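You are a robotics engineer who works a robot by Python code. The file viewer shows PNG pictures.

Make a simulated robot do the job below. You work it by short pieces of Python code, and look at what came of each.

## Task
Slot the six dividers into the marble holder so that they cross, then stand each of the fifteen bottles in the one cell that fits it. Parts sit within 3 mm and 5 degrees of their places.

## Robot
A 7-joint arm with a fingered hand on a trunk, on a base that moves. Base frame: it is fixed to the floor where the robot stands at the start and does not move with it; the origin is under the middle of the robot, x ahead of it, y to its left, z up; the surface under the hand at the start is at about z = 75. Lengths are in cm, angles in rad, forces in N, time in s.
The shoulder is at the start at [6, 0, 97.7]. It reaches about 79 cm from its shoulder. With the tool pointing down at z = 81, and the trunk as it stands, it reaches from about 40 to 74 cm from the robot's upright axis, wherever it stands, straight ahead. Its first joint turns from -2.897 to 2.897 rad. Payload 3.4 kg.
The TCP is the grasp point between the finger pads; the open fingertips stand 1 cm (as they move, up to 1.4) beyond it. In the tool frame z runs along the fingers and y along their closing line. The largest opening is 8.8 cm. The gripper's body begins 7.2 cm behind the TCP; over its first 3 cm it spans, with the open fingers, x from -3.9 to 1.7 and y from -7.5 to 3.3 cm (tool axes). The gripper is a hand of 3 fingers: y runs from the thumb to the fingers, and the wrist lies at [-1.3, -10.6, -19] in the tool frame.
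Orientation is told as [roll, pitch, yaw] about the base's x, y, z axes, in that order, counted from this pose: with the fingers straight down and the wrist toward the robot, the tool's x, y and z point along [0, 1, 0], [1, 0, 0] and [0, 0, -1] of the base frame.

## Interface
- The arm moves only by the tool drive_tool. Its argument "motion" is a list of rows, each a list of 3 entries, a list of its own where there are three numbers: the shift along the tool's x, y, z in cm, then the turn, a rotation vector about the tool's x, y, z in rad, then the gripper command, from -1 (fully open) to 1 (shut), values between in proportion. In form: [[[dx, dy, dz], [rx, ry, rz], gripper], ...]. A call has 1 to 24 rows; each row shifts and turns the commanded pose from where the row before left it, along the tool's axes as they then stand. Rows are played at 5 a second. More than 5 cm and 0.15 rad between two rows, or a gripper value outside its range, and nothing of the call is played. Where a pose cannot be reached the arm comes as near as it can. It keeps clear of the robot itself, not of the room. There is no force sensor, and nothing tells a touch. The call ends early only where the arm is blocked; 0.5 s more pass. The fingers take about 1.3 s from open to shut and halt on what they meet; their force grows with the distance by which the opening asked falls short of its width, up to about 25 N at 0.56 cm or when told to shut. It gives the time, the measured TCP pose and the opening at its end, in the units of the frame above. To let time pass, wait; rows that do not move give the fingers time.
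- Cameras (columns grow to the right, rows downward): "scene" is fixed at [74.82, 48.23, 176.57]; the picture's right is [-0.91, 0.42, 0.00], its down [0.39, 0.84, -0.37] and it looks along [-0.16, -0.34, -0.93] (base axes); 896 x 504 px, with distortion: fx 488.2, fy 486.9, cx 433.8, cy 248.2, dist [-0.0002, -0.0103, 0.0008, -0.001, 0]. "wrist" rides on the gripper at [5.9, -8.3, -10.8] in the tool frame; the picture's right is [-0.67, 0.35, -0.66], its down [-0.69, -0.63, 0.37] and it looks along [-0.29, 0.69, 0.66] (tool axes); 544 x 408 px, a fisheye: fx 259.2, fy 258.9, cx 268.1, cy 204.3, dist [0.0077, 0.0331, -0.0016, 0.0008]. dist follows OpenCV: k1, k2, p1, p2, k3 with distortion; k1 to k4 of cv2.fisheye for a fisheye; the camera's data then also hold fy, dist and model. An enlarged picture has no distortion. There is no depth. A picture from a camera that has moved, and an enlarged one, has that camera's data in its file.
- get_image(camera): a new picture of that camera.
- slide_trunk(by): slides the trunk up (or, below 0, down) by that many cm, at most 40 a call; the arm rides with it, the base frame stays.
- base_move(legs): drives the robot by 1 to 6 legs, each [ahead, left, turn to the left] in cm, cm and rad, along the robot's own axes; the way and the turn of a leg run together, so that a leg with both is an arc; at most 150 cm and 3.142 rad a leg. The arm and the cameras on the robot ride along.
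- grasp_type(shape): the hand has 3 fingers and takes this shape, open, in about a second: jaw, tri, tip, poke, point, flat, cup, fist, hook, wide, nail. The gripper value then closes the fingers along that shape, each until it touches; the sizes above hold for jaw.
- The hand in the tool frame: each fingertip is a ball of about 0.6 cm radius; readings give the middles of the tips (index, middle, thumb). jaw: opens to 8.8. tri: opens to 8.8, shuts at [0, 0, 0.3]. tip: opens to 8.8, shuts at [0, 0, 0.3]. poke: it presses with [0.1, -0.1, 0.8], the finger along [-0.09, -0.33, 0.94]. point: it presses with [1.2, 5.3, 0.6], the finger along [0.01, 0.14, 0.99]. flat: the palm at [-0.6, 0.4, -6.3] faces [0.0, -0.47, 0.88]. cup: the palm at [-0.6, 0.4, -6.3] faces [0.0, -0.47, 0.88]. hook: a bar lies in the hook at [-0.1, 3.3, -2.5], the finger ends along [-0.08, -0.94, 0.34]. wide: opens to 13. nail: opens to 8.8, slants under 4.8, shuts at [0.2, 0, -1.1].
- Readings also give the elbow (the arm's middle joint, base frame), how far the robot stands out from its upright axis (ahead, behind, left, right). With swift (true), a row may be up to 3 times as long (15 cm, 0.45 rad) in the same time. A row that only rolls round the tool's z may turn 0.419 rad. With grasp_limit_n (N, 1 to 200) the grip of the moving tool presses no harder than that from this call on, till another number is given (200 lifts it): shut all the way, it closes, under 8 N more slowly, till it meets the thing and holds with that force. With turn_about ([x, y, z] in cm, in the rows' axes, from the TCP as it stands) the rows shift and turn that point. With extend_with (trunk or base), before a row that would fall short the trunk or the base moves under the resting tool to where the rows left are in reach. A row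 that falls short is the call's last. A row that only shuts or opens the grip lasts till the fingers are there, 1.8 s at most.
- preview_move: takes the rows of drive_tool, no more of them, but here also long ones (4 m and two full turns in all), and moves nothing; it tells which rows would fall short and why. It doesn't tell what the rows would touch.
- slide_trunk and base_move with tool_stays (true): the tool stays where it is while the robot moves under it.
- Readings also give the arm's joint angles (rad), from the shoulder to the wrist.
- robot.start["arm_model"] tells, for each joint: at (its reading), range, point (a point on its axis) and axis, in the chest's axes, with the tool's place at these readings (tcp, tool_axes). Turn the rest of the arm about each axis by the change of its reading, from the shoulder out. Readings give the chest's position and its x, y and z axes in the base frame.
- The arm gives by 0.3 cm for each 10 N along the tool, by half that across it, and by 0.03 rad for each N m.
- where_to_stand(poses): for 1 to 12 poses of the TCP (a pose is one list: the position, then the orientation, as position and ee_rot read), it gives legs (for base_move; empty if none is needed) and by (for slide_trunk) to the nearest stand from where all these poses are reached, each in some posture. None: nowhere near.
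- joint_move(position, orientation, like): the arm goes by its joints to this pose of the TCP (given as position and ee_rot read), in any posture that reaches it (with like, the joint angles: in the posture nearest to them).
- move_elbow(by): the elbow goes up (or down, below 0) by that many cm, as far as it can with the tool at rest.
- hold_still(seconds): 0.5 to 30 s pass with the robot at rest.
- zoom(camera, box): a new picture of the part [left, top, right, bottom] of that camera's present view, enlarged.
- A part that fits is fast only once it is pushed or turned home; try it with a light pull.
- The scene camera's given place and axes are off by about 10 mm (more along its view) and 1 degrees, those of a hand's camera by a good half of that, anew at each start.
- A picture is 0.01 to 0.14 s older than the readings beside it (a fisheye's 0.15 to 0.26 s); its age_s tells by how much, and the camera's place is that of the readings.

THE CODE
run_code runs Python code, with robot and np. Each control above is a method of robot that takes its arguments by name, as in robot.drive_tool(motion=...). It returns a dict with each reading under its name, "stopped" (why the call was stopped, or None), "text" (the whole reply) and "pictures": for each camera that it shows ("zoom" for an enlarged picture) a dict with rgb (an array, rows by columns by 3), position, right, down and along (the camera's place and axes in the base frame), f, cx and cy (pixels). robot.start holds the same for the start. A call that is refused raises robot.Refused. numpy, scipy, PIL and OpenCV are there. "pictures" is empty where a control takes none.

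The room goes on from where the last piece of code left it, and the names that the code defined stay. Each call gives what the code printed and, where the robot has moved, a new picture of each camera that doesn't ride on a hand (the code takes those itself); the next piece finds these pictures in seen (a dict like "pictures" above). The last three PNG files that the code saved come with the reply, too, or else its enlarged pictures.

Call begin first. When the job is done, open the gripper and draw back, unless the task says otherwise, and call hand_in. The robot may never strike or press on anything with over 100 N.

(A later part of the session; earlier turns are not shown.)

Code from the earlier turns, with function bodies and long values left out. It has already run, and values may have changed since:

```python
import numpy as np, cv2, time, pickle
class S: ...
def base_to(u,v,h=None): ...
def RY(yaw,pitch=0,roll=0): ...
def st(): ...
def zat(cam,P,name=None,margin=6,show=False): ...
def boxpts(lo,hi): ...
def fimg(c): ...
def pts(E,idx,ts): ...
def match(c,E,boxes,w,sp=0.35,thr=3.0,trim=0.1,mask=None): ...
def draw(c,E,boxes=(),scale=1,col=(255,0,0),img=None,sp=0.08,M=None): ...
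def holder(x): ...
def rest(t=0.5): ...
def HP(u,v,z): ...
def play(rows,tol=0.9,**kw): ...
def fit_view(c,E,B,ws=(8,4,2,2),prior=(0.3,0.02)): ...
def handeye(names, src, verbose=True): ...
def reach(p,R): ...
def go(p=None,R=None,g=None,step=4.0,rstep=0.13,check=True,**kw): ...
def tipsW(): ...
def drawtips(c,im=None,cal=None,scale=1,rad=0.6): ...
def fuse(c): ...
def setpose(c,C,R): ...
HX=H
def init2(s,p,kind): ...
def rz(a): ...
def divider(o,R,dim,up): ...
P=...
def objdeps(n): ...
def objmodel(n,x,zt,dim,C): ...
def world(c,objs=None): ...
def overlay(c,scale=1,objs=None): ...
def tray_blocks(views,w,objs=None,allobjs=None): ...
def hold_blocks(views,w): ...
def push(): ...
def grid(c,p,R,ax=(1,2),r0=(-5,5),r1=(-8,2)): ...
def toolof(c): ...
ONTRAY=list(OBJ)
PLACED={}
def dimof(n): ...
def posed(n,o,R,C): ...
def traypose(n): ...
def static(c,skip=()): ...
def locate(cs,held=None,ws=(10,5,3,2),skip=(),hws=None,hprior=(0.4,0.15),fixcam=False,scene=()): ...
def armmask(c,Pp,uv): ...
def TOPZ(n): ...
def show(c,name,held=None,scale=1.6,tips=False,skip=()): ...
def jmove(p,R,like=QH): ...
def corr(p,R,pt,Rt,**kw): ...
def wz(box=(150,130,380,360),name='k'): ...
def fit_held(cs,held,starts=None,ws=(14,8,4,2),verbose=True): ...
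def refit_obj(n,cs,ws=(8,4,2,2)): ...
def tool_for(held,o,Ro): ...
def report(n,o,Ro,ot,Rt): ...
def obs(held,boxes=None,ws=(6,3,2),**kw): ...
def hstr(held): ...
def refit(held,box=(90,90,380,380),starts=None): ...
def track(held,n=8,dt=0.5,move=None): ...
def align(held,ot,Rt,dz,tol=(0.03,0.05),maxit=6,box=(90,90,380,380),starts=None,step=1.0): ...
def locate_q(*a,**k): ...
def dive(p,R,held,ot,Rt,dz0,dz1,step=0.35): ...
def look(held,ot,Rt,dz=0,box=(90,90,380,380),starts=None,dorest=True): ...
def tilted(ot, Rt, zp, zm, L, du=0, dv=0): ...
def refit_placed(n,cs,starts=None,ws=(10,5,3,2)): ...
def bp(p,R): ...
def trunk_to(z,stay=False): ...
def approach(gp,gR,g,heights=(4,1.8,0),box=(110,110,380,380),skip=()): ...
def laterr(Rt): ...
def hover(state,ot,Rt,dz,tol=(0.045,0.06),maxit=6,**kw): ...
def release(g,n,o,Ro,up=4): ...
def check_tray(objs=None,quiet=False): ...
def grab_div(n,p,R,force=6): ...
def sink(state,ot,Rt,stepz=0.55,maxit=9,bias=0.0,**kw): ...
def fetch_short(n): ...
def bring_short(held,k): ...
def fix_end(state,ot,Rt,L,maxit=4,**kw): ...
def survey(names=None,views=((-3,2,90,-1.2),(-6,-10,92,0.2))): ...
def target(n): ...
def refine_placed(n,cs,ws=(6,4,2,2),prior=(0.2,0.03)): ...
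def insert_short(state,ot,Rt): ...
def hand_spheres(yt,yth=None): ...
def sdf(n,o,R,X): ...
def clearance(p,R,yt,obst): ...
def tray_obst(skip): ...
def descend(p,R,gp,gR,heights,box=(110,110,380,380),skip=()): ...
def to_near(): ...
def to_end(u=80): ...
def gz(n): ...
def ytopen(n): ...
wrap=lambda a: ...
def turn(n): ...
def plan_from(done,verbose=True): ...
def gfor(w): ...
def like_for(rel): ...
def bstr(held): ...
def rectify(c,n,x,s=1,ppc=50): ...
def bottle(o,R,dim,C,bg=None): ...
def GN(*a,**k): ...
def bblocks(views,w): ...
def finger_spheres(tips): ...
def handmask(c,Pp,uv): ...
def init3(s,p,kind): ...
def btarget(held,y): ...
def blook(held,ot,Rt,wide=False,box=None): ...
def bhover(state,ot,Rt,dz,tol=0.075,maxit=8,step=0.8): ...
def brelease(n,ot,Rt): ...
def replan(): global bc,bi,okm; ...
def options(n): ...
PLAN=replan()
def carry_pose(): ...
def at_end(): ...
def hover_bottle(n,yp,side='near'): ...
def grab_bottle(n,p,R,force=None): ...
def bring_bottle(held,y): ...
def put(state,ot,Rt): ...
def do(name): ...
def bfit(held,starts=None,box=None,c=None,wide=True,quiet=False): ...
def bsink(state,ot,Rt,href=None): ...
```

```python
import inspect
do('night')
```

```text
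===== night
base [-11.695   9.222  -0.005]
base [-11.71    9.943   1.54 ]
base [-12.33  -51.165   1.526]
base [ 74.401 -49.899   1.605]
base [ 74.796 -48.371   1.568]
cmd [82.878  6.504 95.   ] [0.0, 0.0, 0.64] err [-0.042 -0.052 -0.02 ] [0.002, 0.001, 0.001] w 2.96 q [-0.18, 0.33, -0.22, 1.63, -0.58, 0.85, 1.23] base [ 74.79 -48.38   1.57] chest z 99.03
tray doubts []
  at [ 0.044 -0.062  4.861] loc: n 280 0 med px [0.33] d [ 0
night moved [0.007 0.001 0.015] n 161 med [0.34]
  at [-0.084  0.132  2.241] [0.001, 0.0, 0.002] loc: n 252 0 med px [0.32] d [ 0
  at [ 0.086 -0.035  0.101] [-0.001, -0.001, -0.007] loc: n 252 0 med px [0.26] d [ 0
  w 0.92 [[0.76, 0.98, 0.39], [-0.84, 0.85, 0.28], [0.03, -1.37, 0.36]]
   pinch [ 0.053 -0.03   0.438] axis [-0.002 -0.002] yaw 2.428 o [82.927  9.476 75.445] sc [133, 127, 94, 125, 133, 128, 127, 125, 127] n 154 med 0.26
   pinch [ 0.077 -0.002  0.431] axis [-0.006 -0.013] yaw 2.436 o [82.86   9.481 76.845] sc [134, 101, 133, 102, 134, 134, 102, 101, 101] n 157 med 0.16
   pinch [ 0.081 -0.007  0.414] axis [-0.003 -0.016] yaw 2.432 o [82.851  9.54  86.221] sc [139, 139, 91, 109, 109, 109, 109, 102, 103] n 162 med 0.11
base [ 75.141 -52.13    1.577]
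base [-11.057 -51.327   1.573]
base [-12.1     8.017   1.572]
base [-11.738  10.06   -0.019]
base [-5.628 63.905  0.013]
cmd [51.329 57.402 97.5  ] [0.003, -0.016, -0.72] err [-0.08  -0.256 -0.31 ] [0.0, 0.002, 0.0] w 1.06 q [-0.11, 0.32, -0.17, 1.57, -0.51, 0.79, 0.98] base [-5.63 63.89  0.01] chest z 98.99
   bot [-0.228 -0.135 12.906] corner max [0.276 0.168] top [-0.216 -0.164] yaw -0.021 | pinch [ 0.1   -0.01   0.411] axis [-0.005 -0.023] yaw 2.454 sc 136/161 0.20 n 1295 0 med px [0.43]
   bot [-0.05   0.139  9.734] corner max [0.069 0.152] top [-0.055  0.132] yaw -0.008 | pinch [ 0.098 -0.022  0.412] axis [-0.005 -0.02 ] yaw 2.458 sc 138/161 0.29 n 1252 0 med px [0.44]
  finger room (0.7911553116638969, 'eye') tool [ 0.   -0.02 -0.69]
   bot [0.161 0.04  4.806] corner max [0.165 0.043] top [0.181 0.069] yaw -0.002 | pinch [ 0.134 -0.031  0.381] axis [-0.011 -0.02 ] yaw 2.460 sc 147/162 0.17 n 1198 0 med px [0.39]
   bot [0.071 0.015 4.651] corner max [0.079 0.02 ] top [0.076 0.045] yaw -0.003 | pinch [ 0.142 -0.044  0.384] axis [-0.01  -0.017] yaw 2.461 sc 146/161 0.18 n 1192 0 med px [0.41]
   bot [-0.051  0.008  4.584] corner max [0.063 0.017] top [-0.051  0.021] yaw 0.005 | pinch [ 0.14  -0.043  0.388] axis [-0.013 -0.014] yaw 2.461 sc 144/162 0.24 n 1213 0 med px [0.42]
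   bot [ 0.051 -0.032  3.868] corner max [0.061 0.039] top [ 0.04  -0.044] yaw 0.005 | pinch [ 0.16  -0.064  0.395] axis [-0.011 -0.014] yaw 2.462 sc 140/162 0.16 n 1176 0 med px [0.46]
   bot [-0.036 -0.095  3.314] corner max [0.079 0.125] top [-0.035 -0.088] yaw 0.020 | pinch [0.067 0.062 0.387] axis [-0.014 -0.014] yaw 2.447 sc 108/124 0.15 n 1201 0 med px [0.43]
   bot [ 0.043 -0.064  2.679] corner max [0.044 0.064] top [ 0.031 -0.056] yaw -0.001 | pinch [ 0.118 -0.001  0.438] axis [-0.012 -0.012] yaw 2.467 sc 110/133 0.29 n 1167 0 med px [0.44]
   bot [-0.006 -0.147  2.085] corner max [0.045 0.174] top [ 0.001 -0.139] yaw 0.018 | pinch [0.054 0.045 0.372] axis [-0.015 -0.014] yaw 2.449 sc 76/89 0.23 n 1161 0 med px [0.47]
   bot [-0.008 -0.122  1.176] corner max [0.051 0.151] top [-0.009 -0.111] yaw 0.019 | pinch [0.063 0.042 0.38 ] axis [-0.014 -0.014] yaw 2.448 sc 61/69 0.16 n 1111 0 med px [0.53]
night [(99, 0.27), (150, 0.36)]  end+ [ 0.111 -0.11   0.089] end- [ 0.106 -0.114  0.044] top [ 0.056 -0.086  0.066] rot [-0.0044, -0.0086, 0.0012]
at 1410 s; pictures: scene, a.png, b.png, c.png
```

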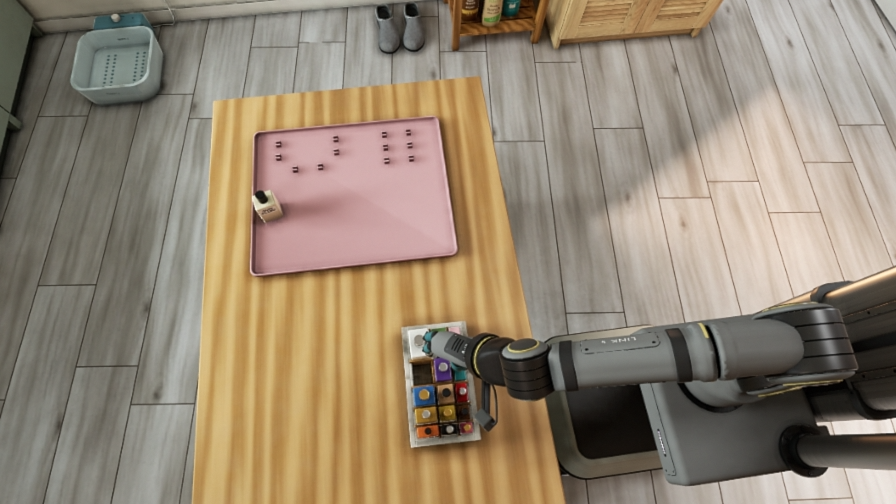

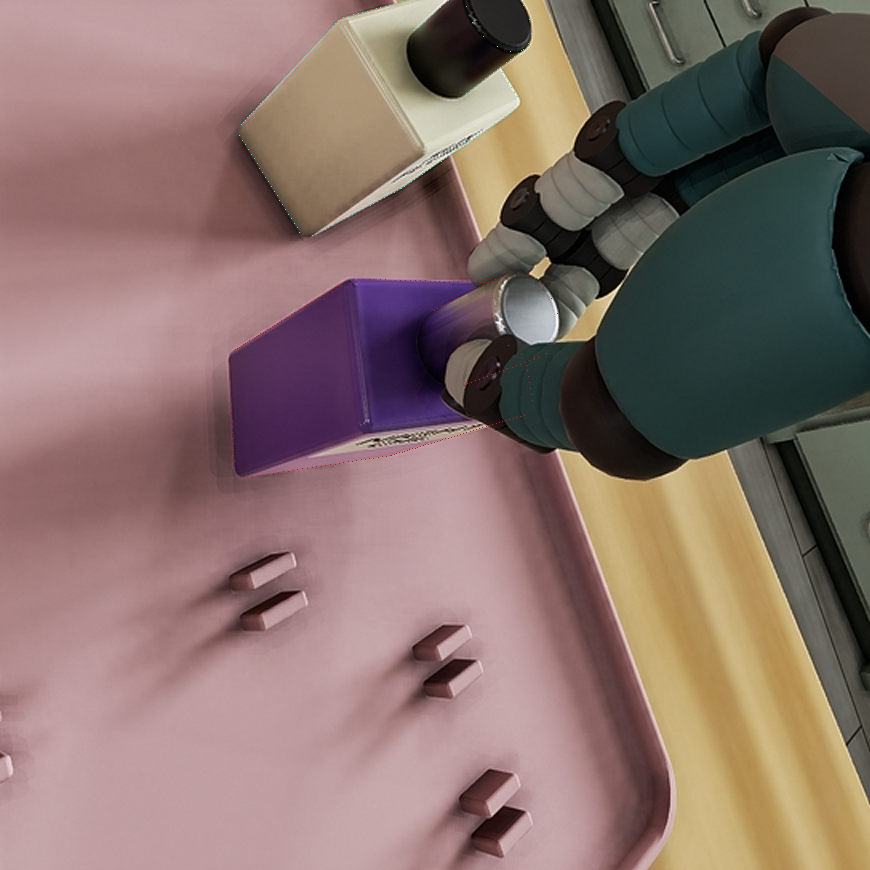

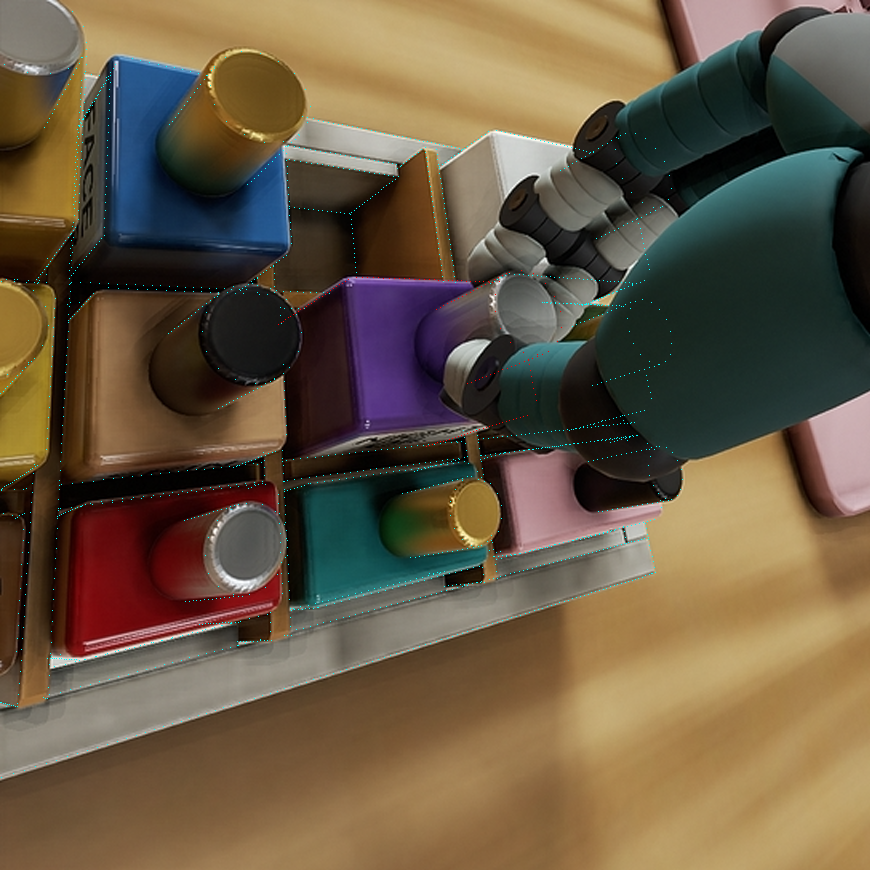

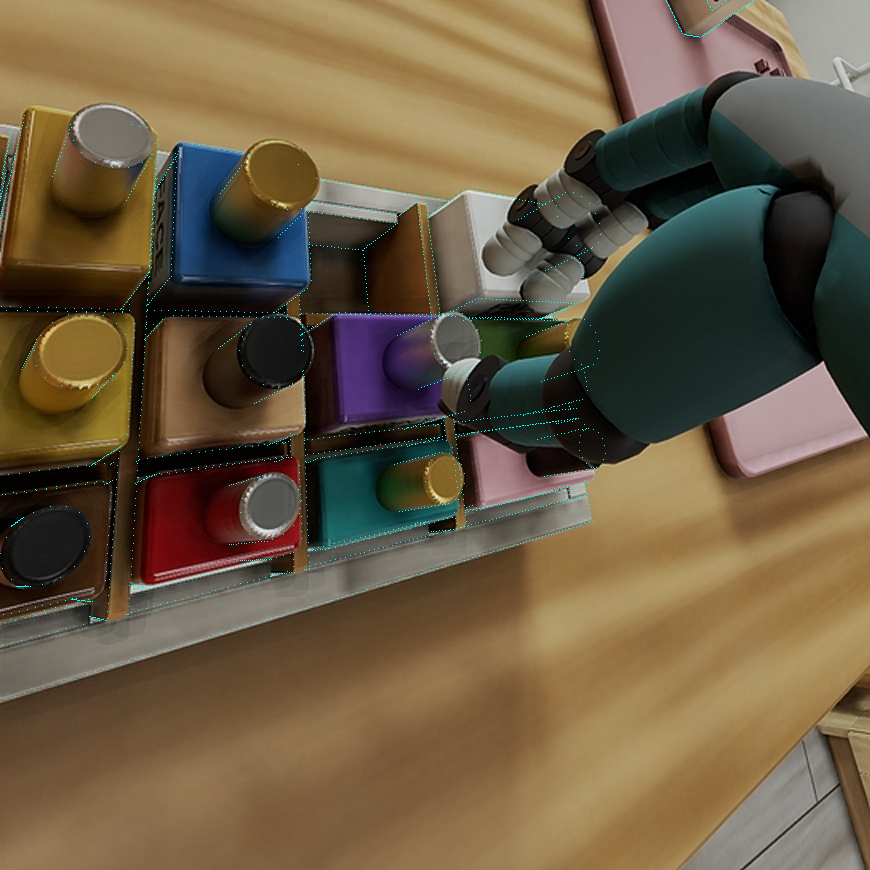

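```python
do('sun')
```

```text
===== sun
base [-12.389  10.153   0.005]
base [-11.84   10.406   1.599]
base [-11.645 -52.004   1.613]
base [ 82.57  -52.457   1.561]
base [ 83.225 -46.446   1.56 ]
cmd [86.252 13.636 95.   ] [0.0, 0.0, 1.154] err [-0.073  0.033 -0.08 ] [-0.004, -0.001, 0.0] w 2.34 q [-0.15, 0.42, -0.18, 1.5, -0.28, 0.65, 0.59] base [ 83.22 -46.46   1.56] chest z 99.08
tray doubts []
  at [-0.083  0.019  4.943] loc: n 139 0 med px [0.22] d [ 0
sun moved [-0.002  0.001 -0.004] n 166 med [0.18]
  at [ 0.163 -0.03   2.112] [0.0, -0.0, 0.0] loc: n 122 0 med px [0.18] d [ 0
  at [0.043 0.048 0.15 ] [-0.0, -0.001, -0.0] loc: n 115 0 med px [0.22] d [ 0
  w 1.41 [[0.79, 1.13, 0.33], [-0.7, 1.21, 0.29], [0.04, -1.64, 0.36]]
   pinch [ 0.075 -0.092  0.426] axis [0.002 0.   ] yaw 2.449 o [86.148 16.543 75.577] sc [160, 163, 160, 163, 160, 160, 163, 160, 115] n 181 med 0.12
   pinch [ 0.098 -0.074  0.432] axis [ 0.048 -0.014] yaw 2.442 o [85.655 16.663 77.053] sc [170, 172, 171, 172, 172, 163, 172, 162, 124] n 190 med 0.14
   pinch [ 0.098 -0.066  0.446] axis [ 0.049 -0.017] yaw 2.444 o [85.704 16.595 85.745] sc [150, 150, 149, 149, 150, 142, 150, 150, 121] n 185 med 0.11
base [ 83.386 -51.864   1.559]
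base [-12.393 -52.774   1.564]
base [-11.569  11.957   1.55 ]
base [-11.873  10.153  -0.02 ]
base [-1.008 62.87  -0.029]
cmd [55.423 57.325 97.5  ] [-0.049, -0.017, -0.707] err [ 0.067 -0.15  -0.62 ] [-0.0, 0.006, 0.008] w 1.4 q [-0.26, 0.32, -0.24, 1.6, -0.53, 0.82, 0.99] base [-1.01 62.86 -0.03] chest z 98.96
   bot [-0.085 -0.171 12.056] corner max [0.127 0.208] top [ 0.027 -0.187] yaw 0.019 | pinch [0.084 0.073 0.505] axis [ 0.041 -0.031] yaw 2.432 sc 136/185 0.38 n 1324 0 med px [0.44]
   bot [-0.237  0.055  9.858] corner max [0.294 0.106] top [-0.16   0.012] yaw -0.026 | pinch [0.081 0.063 0.434] axis [ 0.038 -0.042] yaw 2.451 sc 146/184 0.35 n 1283 0 med px [0.45]
   bot [0.165 0.055 9.544] corner max [0.191 0.079] top [0.093 0.   ] yaw 0.012 | pinch [0.04  0.102 0.5  ] axis [ 0.05  -0.035] yaw 2.440 sc 144/185 0.39 n 1246 0 med px [0.44]
  finger room (1.1598781328157584, 'milk') tool [-0.05 -0.03 -0.71]
   bot [ 0.194 -0.119  4.703] corner max [0.199 0.124] top [ 0.068 -0.045] yaw 0.002 | pinch [0.136 0.031 0.498] axis [ 0.046 -0.02 ] yaw 2.441 sc 155/176 0.20 n 1117 0 med px [0.48]
   bot [-0.071 -0.122  4.897] corner max [0.149 0.192] top [-0.072  0.016] yaw -0.035 | pinch [ 0.138 -0.028  0.395] axis [ 0.038 -0.008] yaw 2.478 sc 145/181 0.40 n 1169 0 med px [0.54]
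   bot [0.012 0.015 4.561] corner max [0.047 0.046] top [ 0.054 -0.063] yaw 0.016 | pinch [0.113 0.06  0.508] axis [ 0.042 -0.022] yaw 2.458 sc 158/179 0.28 n 1171 0 med px [0.5] 
   bot [-0.017 -0.053  4.036] corner max [0.045 0.078] top [ 0.027 -0.122] yaw 0.013 | pinch [0.061 0.081 0.437] axis [ 0.039 -0.023] yaw 2.461 sc 141/157 0.13 n 1101 0 med px [0.53]
   bot [-0.085  0.008  3.238] corner max [0.117 0.037] top [-0.049 -0.052] yaw 0.015 | pinch [0.095 0.079 0.466] axis [ 0.041 -0.021] yaw 2.460 sc 111/124 0.17 n 1093 0 med px [0.6] 
   bot [-0.056  0.031  2.76 ] corner max [0.151 0.116] top [-0.024 -0.04 ] yaw 0.042 | pinch [0.073 0.097 0.464] axis [ 0.041 -0.022] yaw 2.431 sc 110/124 0.18 n 1076 0 med px [0.52]
   bot [-0.064  0.055  2.107] corner max [0.157 0.138] top [-0.027 -0.014] yaw 0.041 | pinch [0.097 0.08  0.472] axis [ 0.041 -0.022] yaw 2.431 sc 95/108 0.31 n 1017 0 med px [0.51]
   bot [-0.056  0.084  1.092] corner max [0.139 0.159] top [-0.021  0.02 ] yaw 0.037 | pinch [0.103 0.064 0.464] axis [ 0.041 -0.022] yaw 2.436 sc 77/88 0.34 n 1058 0 med px [0.55]
sun [(109, 0.2), (152, 0.19)]  end+ [-0.01  -0.051  0.085] end- [-0.011 -0.052  0.009] top [0.002 0.072 0.046] rot [-0.0187, 0.0021, 0.0]
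at 1487 s; pictures: scene, a.png, b.png, c.png
```

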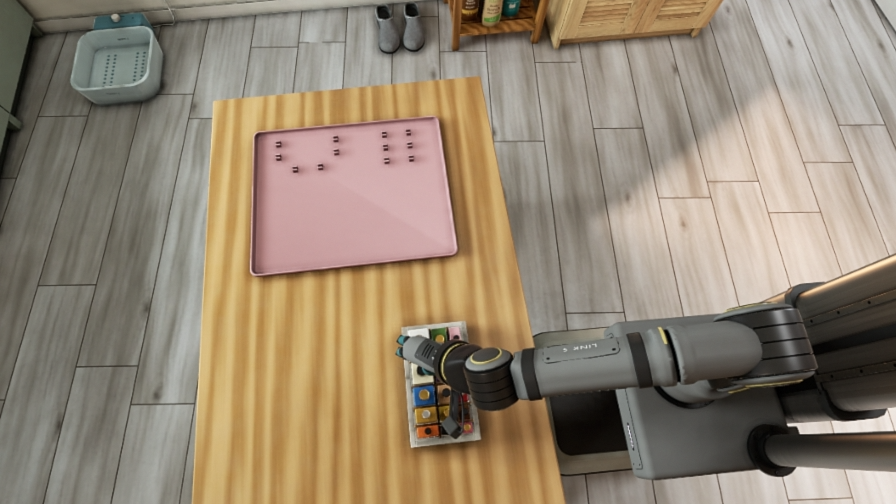

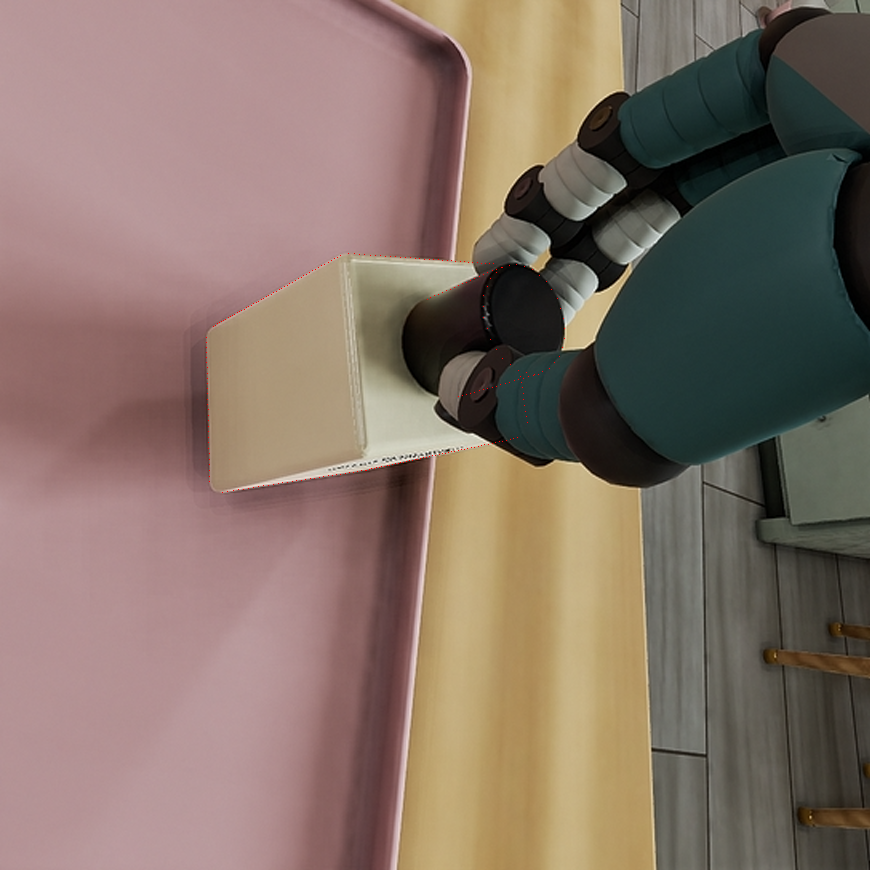

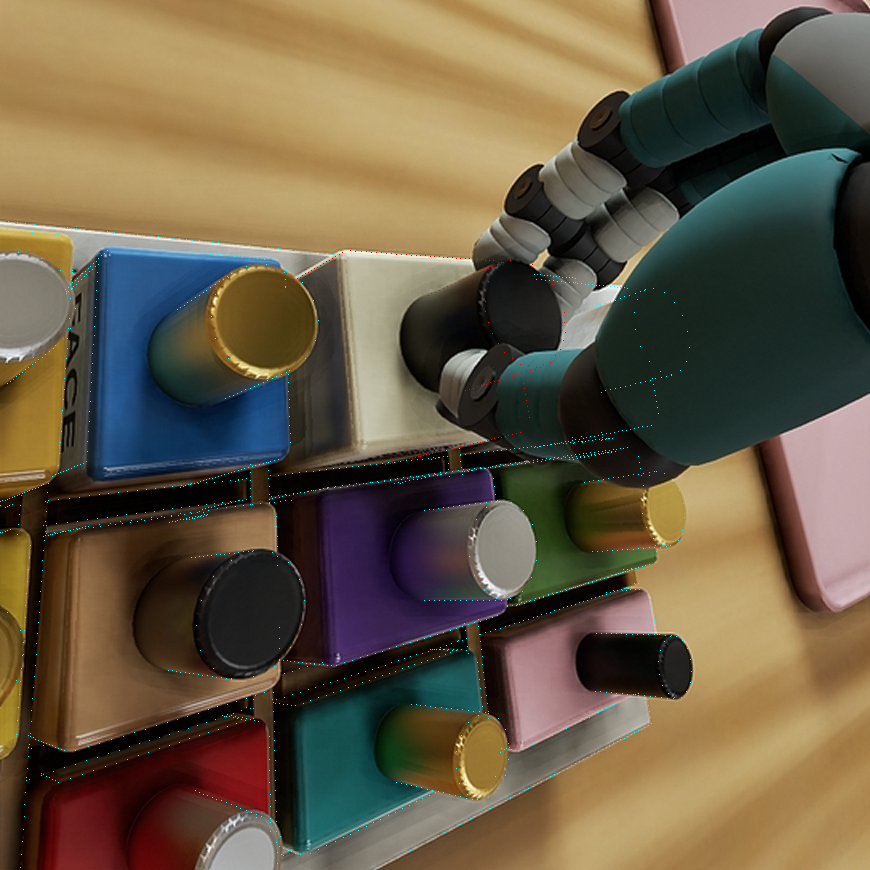

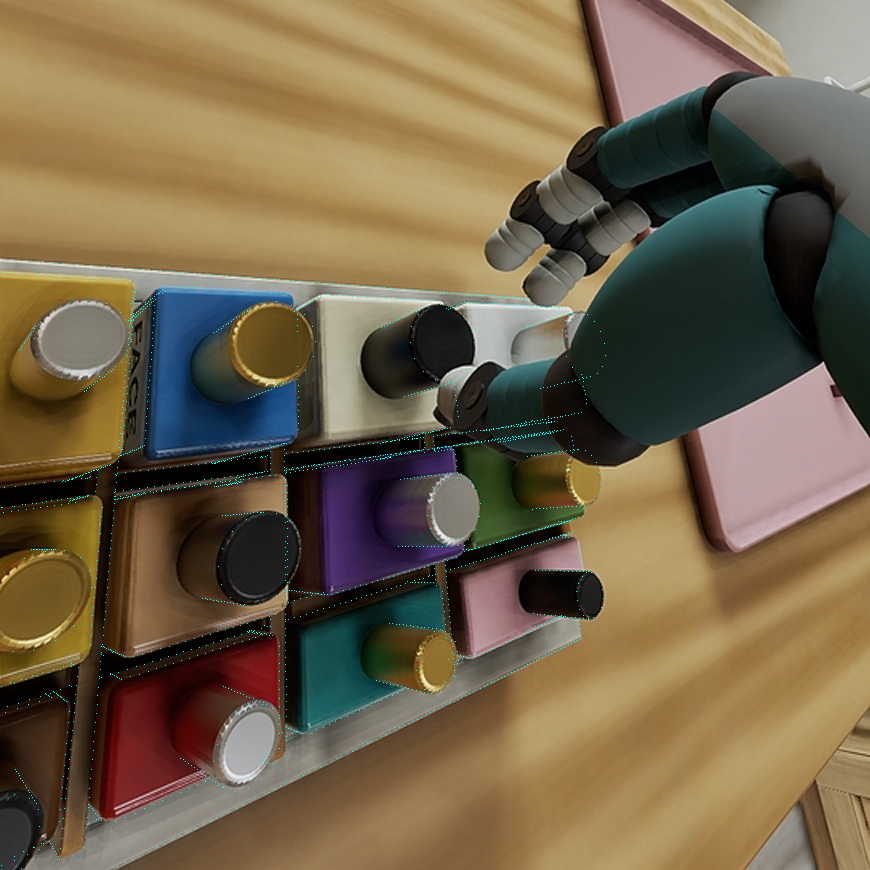

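```python
st(); print(list(PLACED))
```

```text
cmd [55.499 57.567 96.   ] [-0.038, -0.011, -0.679] err [ 0.035 -0.209 -0.15 ] [0.0, 0.001, -0.0] w 2.65 q [-0.24, 0.32, -0.23, 1.62, -0.52, 0.77, 0.98] base [-1.01 62.86 -0.03] chest z 98.97
['LA', 'LB', 'S3', 'S2', 'S1', 'S4', 'eye', 'rose', 'fig', 'gloss', 'brow', 'lash', 'nailoil', 'hair', 'nailcol', 'tint', 'toner', 'lipoil', 'milk', 'night', 'sun']
at 1487 s; pictures: none, as the robot has not moved
```

```python
base_to(-6,60,0)
cs=[]
for u,v,z,yaw in ((-3,3,96,-0.8),(-5,-6,96,0.0),(-3,-8,96,0.6)):
    go(HP(u,v,z),RY(yaw),step=2.5,rstep=0.1); rest()
    c=zat('wrist',boxpts((45.5,47.5,76),(59,71,85))); locate_q([c],ws=(8,5,3,2)); print(S.msg[:60]); cs.append(c)
for n in list(PLACED): refine_placed(n,cs,ws=(8,5,3,2),prior=(0.4,0.04))
for c,nm in zip(cs,'abc'): show(c,nm+'.png')
```

```text
base [-5.809 60.016 -0.002]
loc: n 2489 0 med px [0.47] d [-0.182 -0.011 -0.056 -0.    -
loc: n 2640 0 med px [0.42] d [-0.075  0.033  0.016 -0.001  
loc: n 2343 0 med px [0.46] d [-0.047  0.044  0.017 -0.001  
LA [(324, 0.49), (189, 0.49), (136, 0.51)]  end+ [ 0.25   0.172 -0.566] end- [0.187 0.157 0.211] top [ 0.035  0.003 -0.185] rot [0.037, -0.0427, 0.0023]
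LB [(183, 0.31), (109, 0.42), (51, 0.69)]  end+ [-0.075  0.212  0.091] end- [-0.159  0.206  0.592] top [-0.087  0.105  0.34 ] rot [0.0241, 0.0067, 0.0041]
S3 [(114, 0.36), (90, 0.43), (50, 0.31)]  end+ [-0.002  0.046  0.077] end- [-0.001  0.12   0.045] top [-0.014  0.014  0.061] rot [0.0159, -0.0031, -0.0067]
S2 [(109, 0.41), (112, 0.32), (38, 0.36)]  end+ [-0.085 -0.121 -0.102] end- [-0.084 -0.144  0.048] top [-0.027 -0.003 -0.029] rot [-0.0299, 0.0137, 0.0023]
S1 [(72, 0.25), (263, 0.41), (101, 0.39)]  end+ [-0.078  0.058 -0.027] end- [-0.077  0.069  0.055] top [-0.046  0.045  0.014] rot [0.0043, 0.0073, -0.001]
S4 [(67, 0.23), (133, 0.37), (132, 0.21)]  end+ [-0.033 -0.049  0.021] end- [-0.033 -0.081  0.042] top [-0.025  0.006  0.031] rot [-0.0165, 0.0021, 0.0029]
eye [(137, 0.35), (188, 0.25), (168, 0.35)]  end+ [0.001 0.023 0.031] end- [-0.01   0.018  0.049] top [-0.017  0.034  0.04 ] rot [-0.0027, -0.0026, -0.0025]
rose [(10, 0.55), (196, 0.24), (229, 0.33)]  end+ [0.111 0.031 0.108] end- [0.096 0.024 0.031] top [0.037 0.073 0.069] rot [-0.0091, -0.0128, 0.0028]
fig [(114, 0.13), (179, 0.23), (201, 0.38)]  end+ [0.095 0.063 0.008] end- [0.097 0.064 0.028] top [0.085 0.037 0.018] rot [0.0046, -0.0019, -0.0003]
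gloss [(138, 0.31), (113, 0.33), (99, 0.27)]  end+ [0.019 0.073 0.101] end- [0.025 0.066 0.08 ] top [0.008 0.031 0.09 ] rot [0.0077, -0.0029, 0.0032]
brow [(127, 0.65), (169, 0.42), (149, 0.37)]  end+ [0.055 0.097 0.037] end- [0.06  0.101 0.076] top [0.106 0.063 0.056] rot [0.007, 0.0093, -0.0019]
lash [(117, 0.46), (141, 0.1), (112, 0.2)]  end+ [0.136 0.022 0.062] end- [0.118 0.052 0.032] top [0.072 0.029 0.047] rot [0.0012, -0.0091, -0.0097]
nailoil [(149, 0.26), (129, 0.22), (113, 0.42)]  end+ [ 0.095 -0.041  0.083] end- [ 0.098 -0.044  0.115] top [ 0.06  -0.069  0.099] rot [0.0046, -0.0065, -0.001]
hair [(197, 0.42), (169, 0.28), (153, 0.46)]  end+ [-0.133  0.015  0.011] end- [-0.086 -0.054  0.031] top [-0.031 -0.083  0.02 ] rot [0.0096, 0.0113, 0.0177]
nailcol [(128, 0.31), (192, 0.25), (177, 0.24)]  end+ [0.08  0.091 0.063] end- [0.093 0.099 0.08 ] top [0.092 0.071 0.071] rot [0.0045, 0.001, -0.0037]
tint [(116, 0.28), (160, 0.33), (124, 0.37)]  end+ [-0.026  0.064  0.058] end- [-0.013  0.075  0.058] top [-0.039  0.051  0.058] rot [0.0031, -0.0035, -0.0037]
toner [(149, 0.44), (128, 0.41), (142, 0.3)]  end+ [-0.033  0.009  0.004] end- [-0.083  0.066 -0.028] top [ 0.005  0.026 -0.012] rot [0.002, 0.0099, 0.0146]
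lipoil [(134, 0.49), (149, 0.17), (114, 0.28)]  end+ [-0.05   0.019  0.035] end- [ 0.001 -0.087  0.023] top [-0.047 -0.027  0.029] rot [-0.0012, -0.0034, 0.027]
milk [(178, 0.31), (180, 0.33), (161, 0.46)]  end+ [ 0.105  0.042 -0.058] end- [0.057 0.008 0.002] top [ 0.009  0.049 -0.029] rot [-0.0035, -0.0107, -0.0087]
night [(124, 0.26), (193, 0.21), (164, 0.24)]  end+ [ 0.086 -0.072  0.054] end- [ 0.076 -0.078  0.048] top [ 0.054 -0.085  0.051] rot [0.0017, -0.0044, 0.0022]
sun [(174, 0.29), (177, 0.31), (155, 0.26)]  end+ [0.022 0.048 0.069] end- [0.033 0.058 0.023] top [-0.002  0.094  0.046] rot [-0.0064, -0.0046, -0.0025]
at 1495 s; pictures: scene, a.png, b.png, c.png
```

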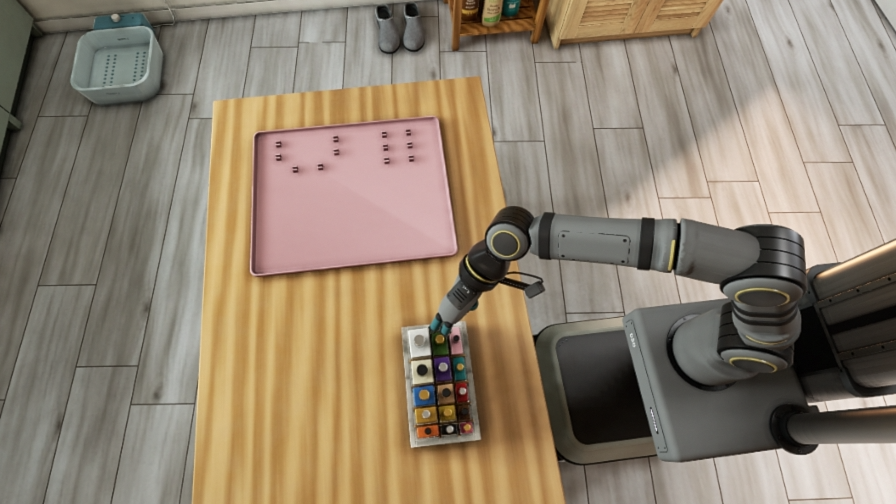

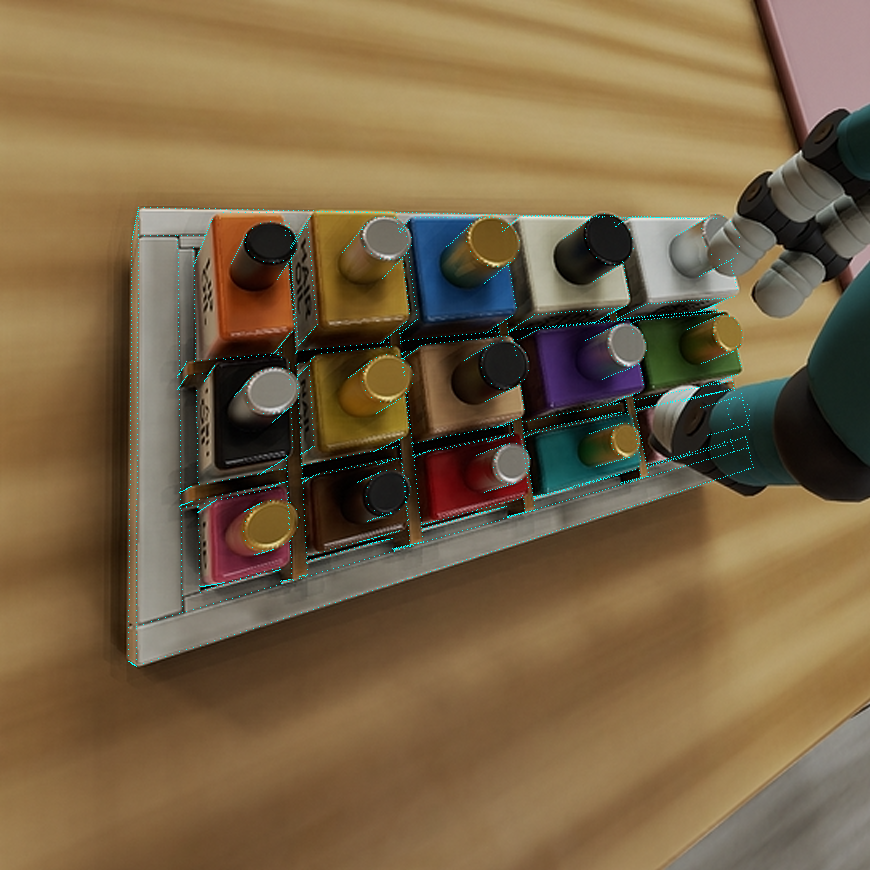

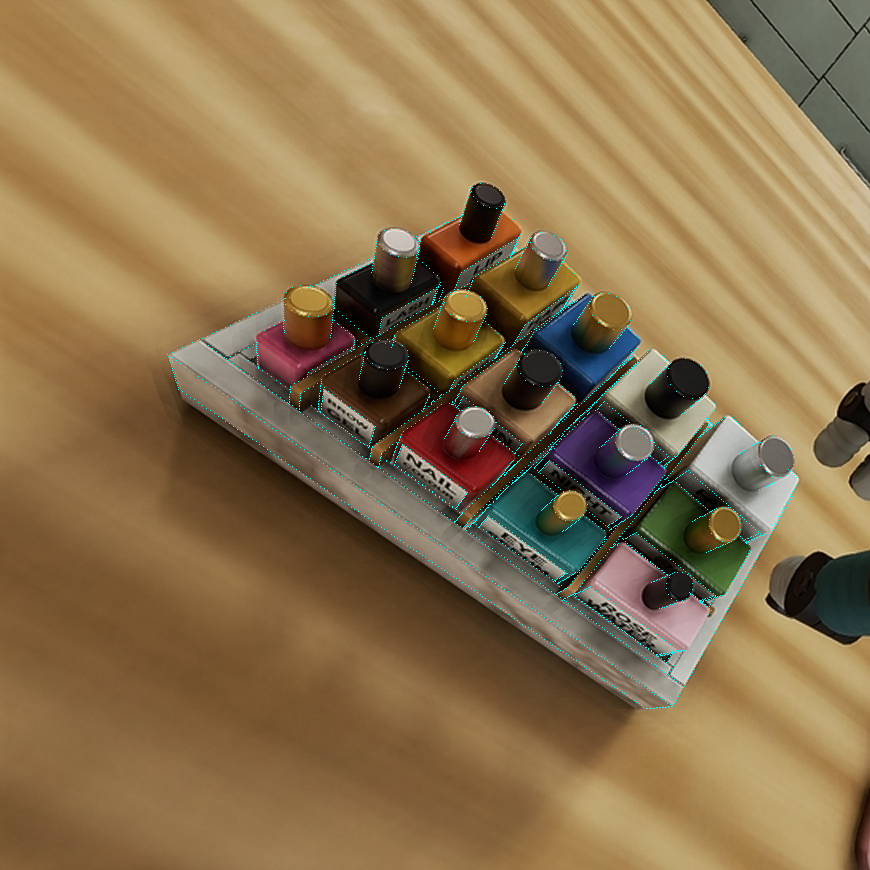

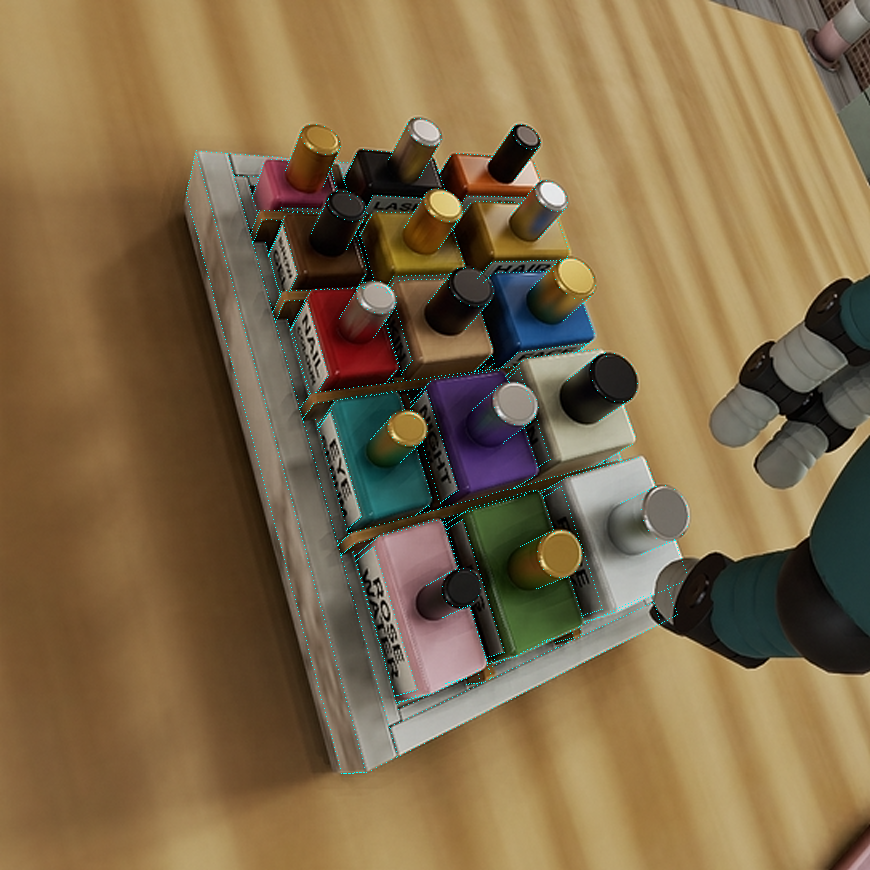

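```python
for n in ('LA','LB','S1','S2','S3','S4'): PLACED[n]=target(n)
go(HP(-3,0,96),RY(0),step=2.5,rstep=0.1)
base_to(-3,80,0)
ends=[]
go(HP(-2,16,96),RY(-1.1),step=2.5,rstep=0.1); go(HP(-2,16,90),step=2); rest(); st()
c=zat('wrist',boxpts((45.5,47.5,76),(59,71,85))); locate_q([c],ws=(8,5,3,2)); print(S.msg[:60]); ends.append(c); show(c,'a.png')
box=np.array([HP(u,v,z) for u in (-4.5,3) for v in (8,12) for z in (78,82)])
c2=zat('wrist',box,name='b.png')
go(np.r_[S.p[:2],96],step=2.5)
print(HX)
```

```text
base [-2.764 79.792  0.011]
cmd [50.422 75.266 90.   ] [0.0, 0.0, -1.1] err [ 0.188  0.051 -0.14 ] [-0.006, -0.003, 0.004] w 2.65 q [-0.43, 0.43, -0.4, 1.7, -0.58, 0.86, 1.53] base [-2.77 79.77  0.01] chest z 98.89
loc: n 915 0 med px [0.34] d [-0.034  0.     0.066  0.001 -0
[52.251 59.245 -0.011  6.625 11.465 79.197  0.972  0.402 79.188 76.262 76.236  0.516 -2.643  0.945 -4.286  0.706  4.696  7.889]
at 1505 s; pictures: scene, a.png
```

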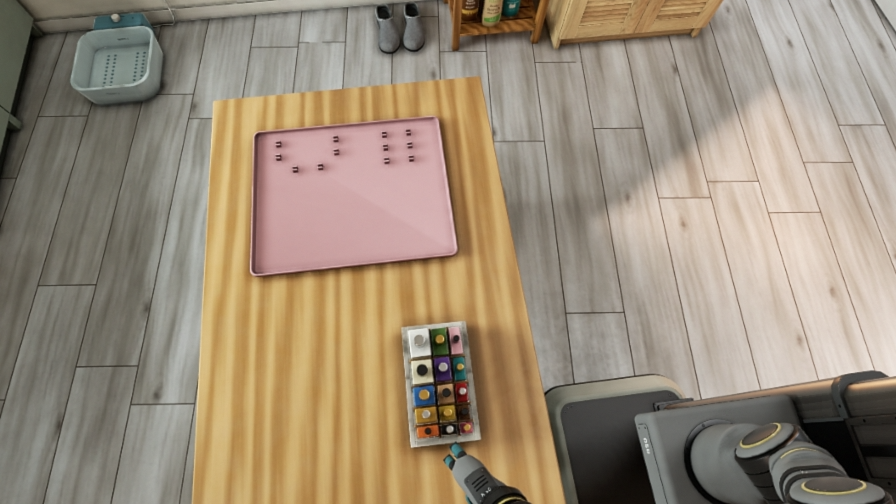

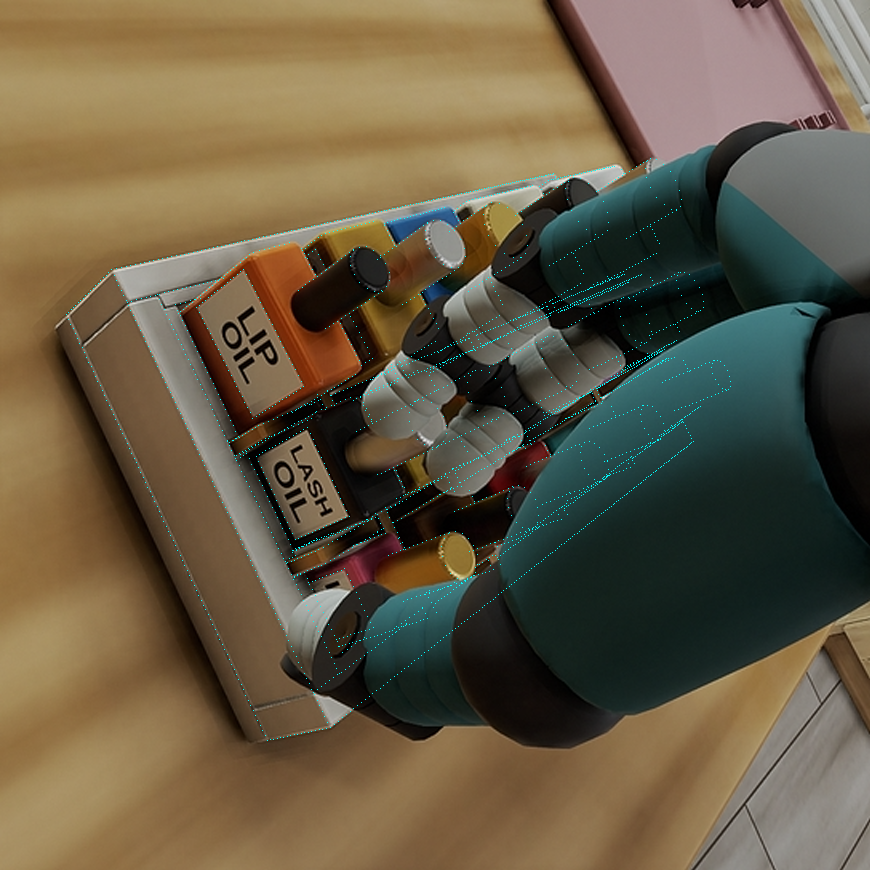

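```python
print([k for k in vars(c2) if k!='img'][:20])
locate_q([c],ws=(3,2))
for k in ('dC','dR','corr','x','dx'):
    if hasattr(c,k): print(k,getattr(c,k))
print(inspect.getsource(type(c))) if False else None
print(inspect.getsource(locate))
```

```text
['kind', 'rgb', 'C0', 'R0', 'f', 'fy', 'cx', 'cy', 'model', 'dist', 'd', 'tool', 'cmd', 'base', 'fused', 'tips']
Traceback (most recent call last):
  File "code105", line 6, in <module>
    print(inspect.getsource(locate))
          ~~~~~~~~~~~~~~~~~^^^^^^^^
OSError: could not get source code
at 1505 s; pictures: none, as the robot has not moved
```

```python
print(c.d,c2.d)
locate_q([c2],ws=(8,5,3,2),skip=('LA','LB')); print(S.msg[:60]); show(c2,'a.png'); ends.append(c2)
go(HP(-3,8,96),RY(0),step=2.5,rstep=0.1)
base_to(-2,45,0)
go(HP(-3,-9,96),RY(1.2),step=2.5,rstep=0.1); go(HP(-3,-9,91),step=2); rest(); st()
c3=zat('wrist',boxpts((45.5,47.5,76),(59,71,85))); locate_q([c3],ws=(8,5,3,2),skip=('LA','LB')); print(S.msg[:60]); ends.append(c3); show(c3,'b.png')
box=np.array([HP(u,v,z) for u in (-4.5,3) for v in (-8,-12) for z in (78,82)])
c4=zat('wrist',box); locate_q([c4],ws=(8,5,3,2),skip=('LA','LB')); print(S.msg[:60]); ends.append(c4); show(c4,'c.png')
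go(np.r_[S.p[:2],96],step=2.5)
```

```text
[-0.034  0.     0.065  0.001 -0.002 -0.   ] [0. 0. 0. 0. 0. 0.]
loc: n 445 0 med px [0.56] d [-0.002  0.041  0.093  0.001 -0
base [-2.718 44.835 -0.012]
cmd [49.156 50.278 91.   ] [0.0, 0.0, 1.2] err [-0.074  0.11  -0.11 ] [-0.002, -0.002, 0.005] w 2.65 q [0.27, 0.44, 0.2, 1.62, 0.65, 1.01, -1.64] base [-2.72 44.84 -0.01] chest z 99.18
loc: n 1997 0 med px [0.36] d [-0.051  0.043  0.058  0.001  
loc: n 510 0 med px [0.54] d [-0.057  0.121  0.026 -0.003 -0
at 1516 s; pictures: scene, a.png, b.png, c.png
```

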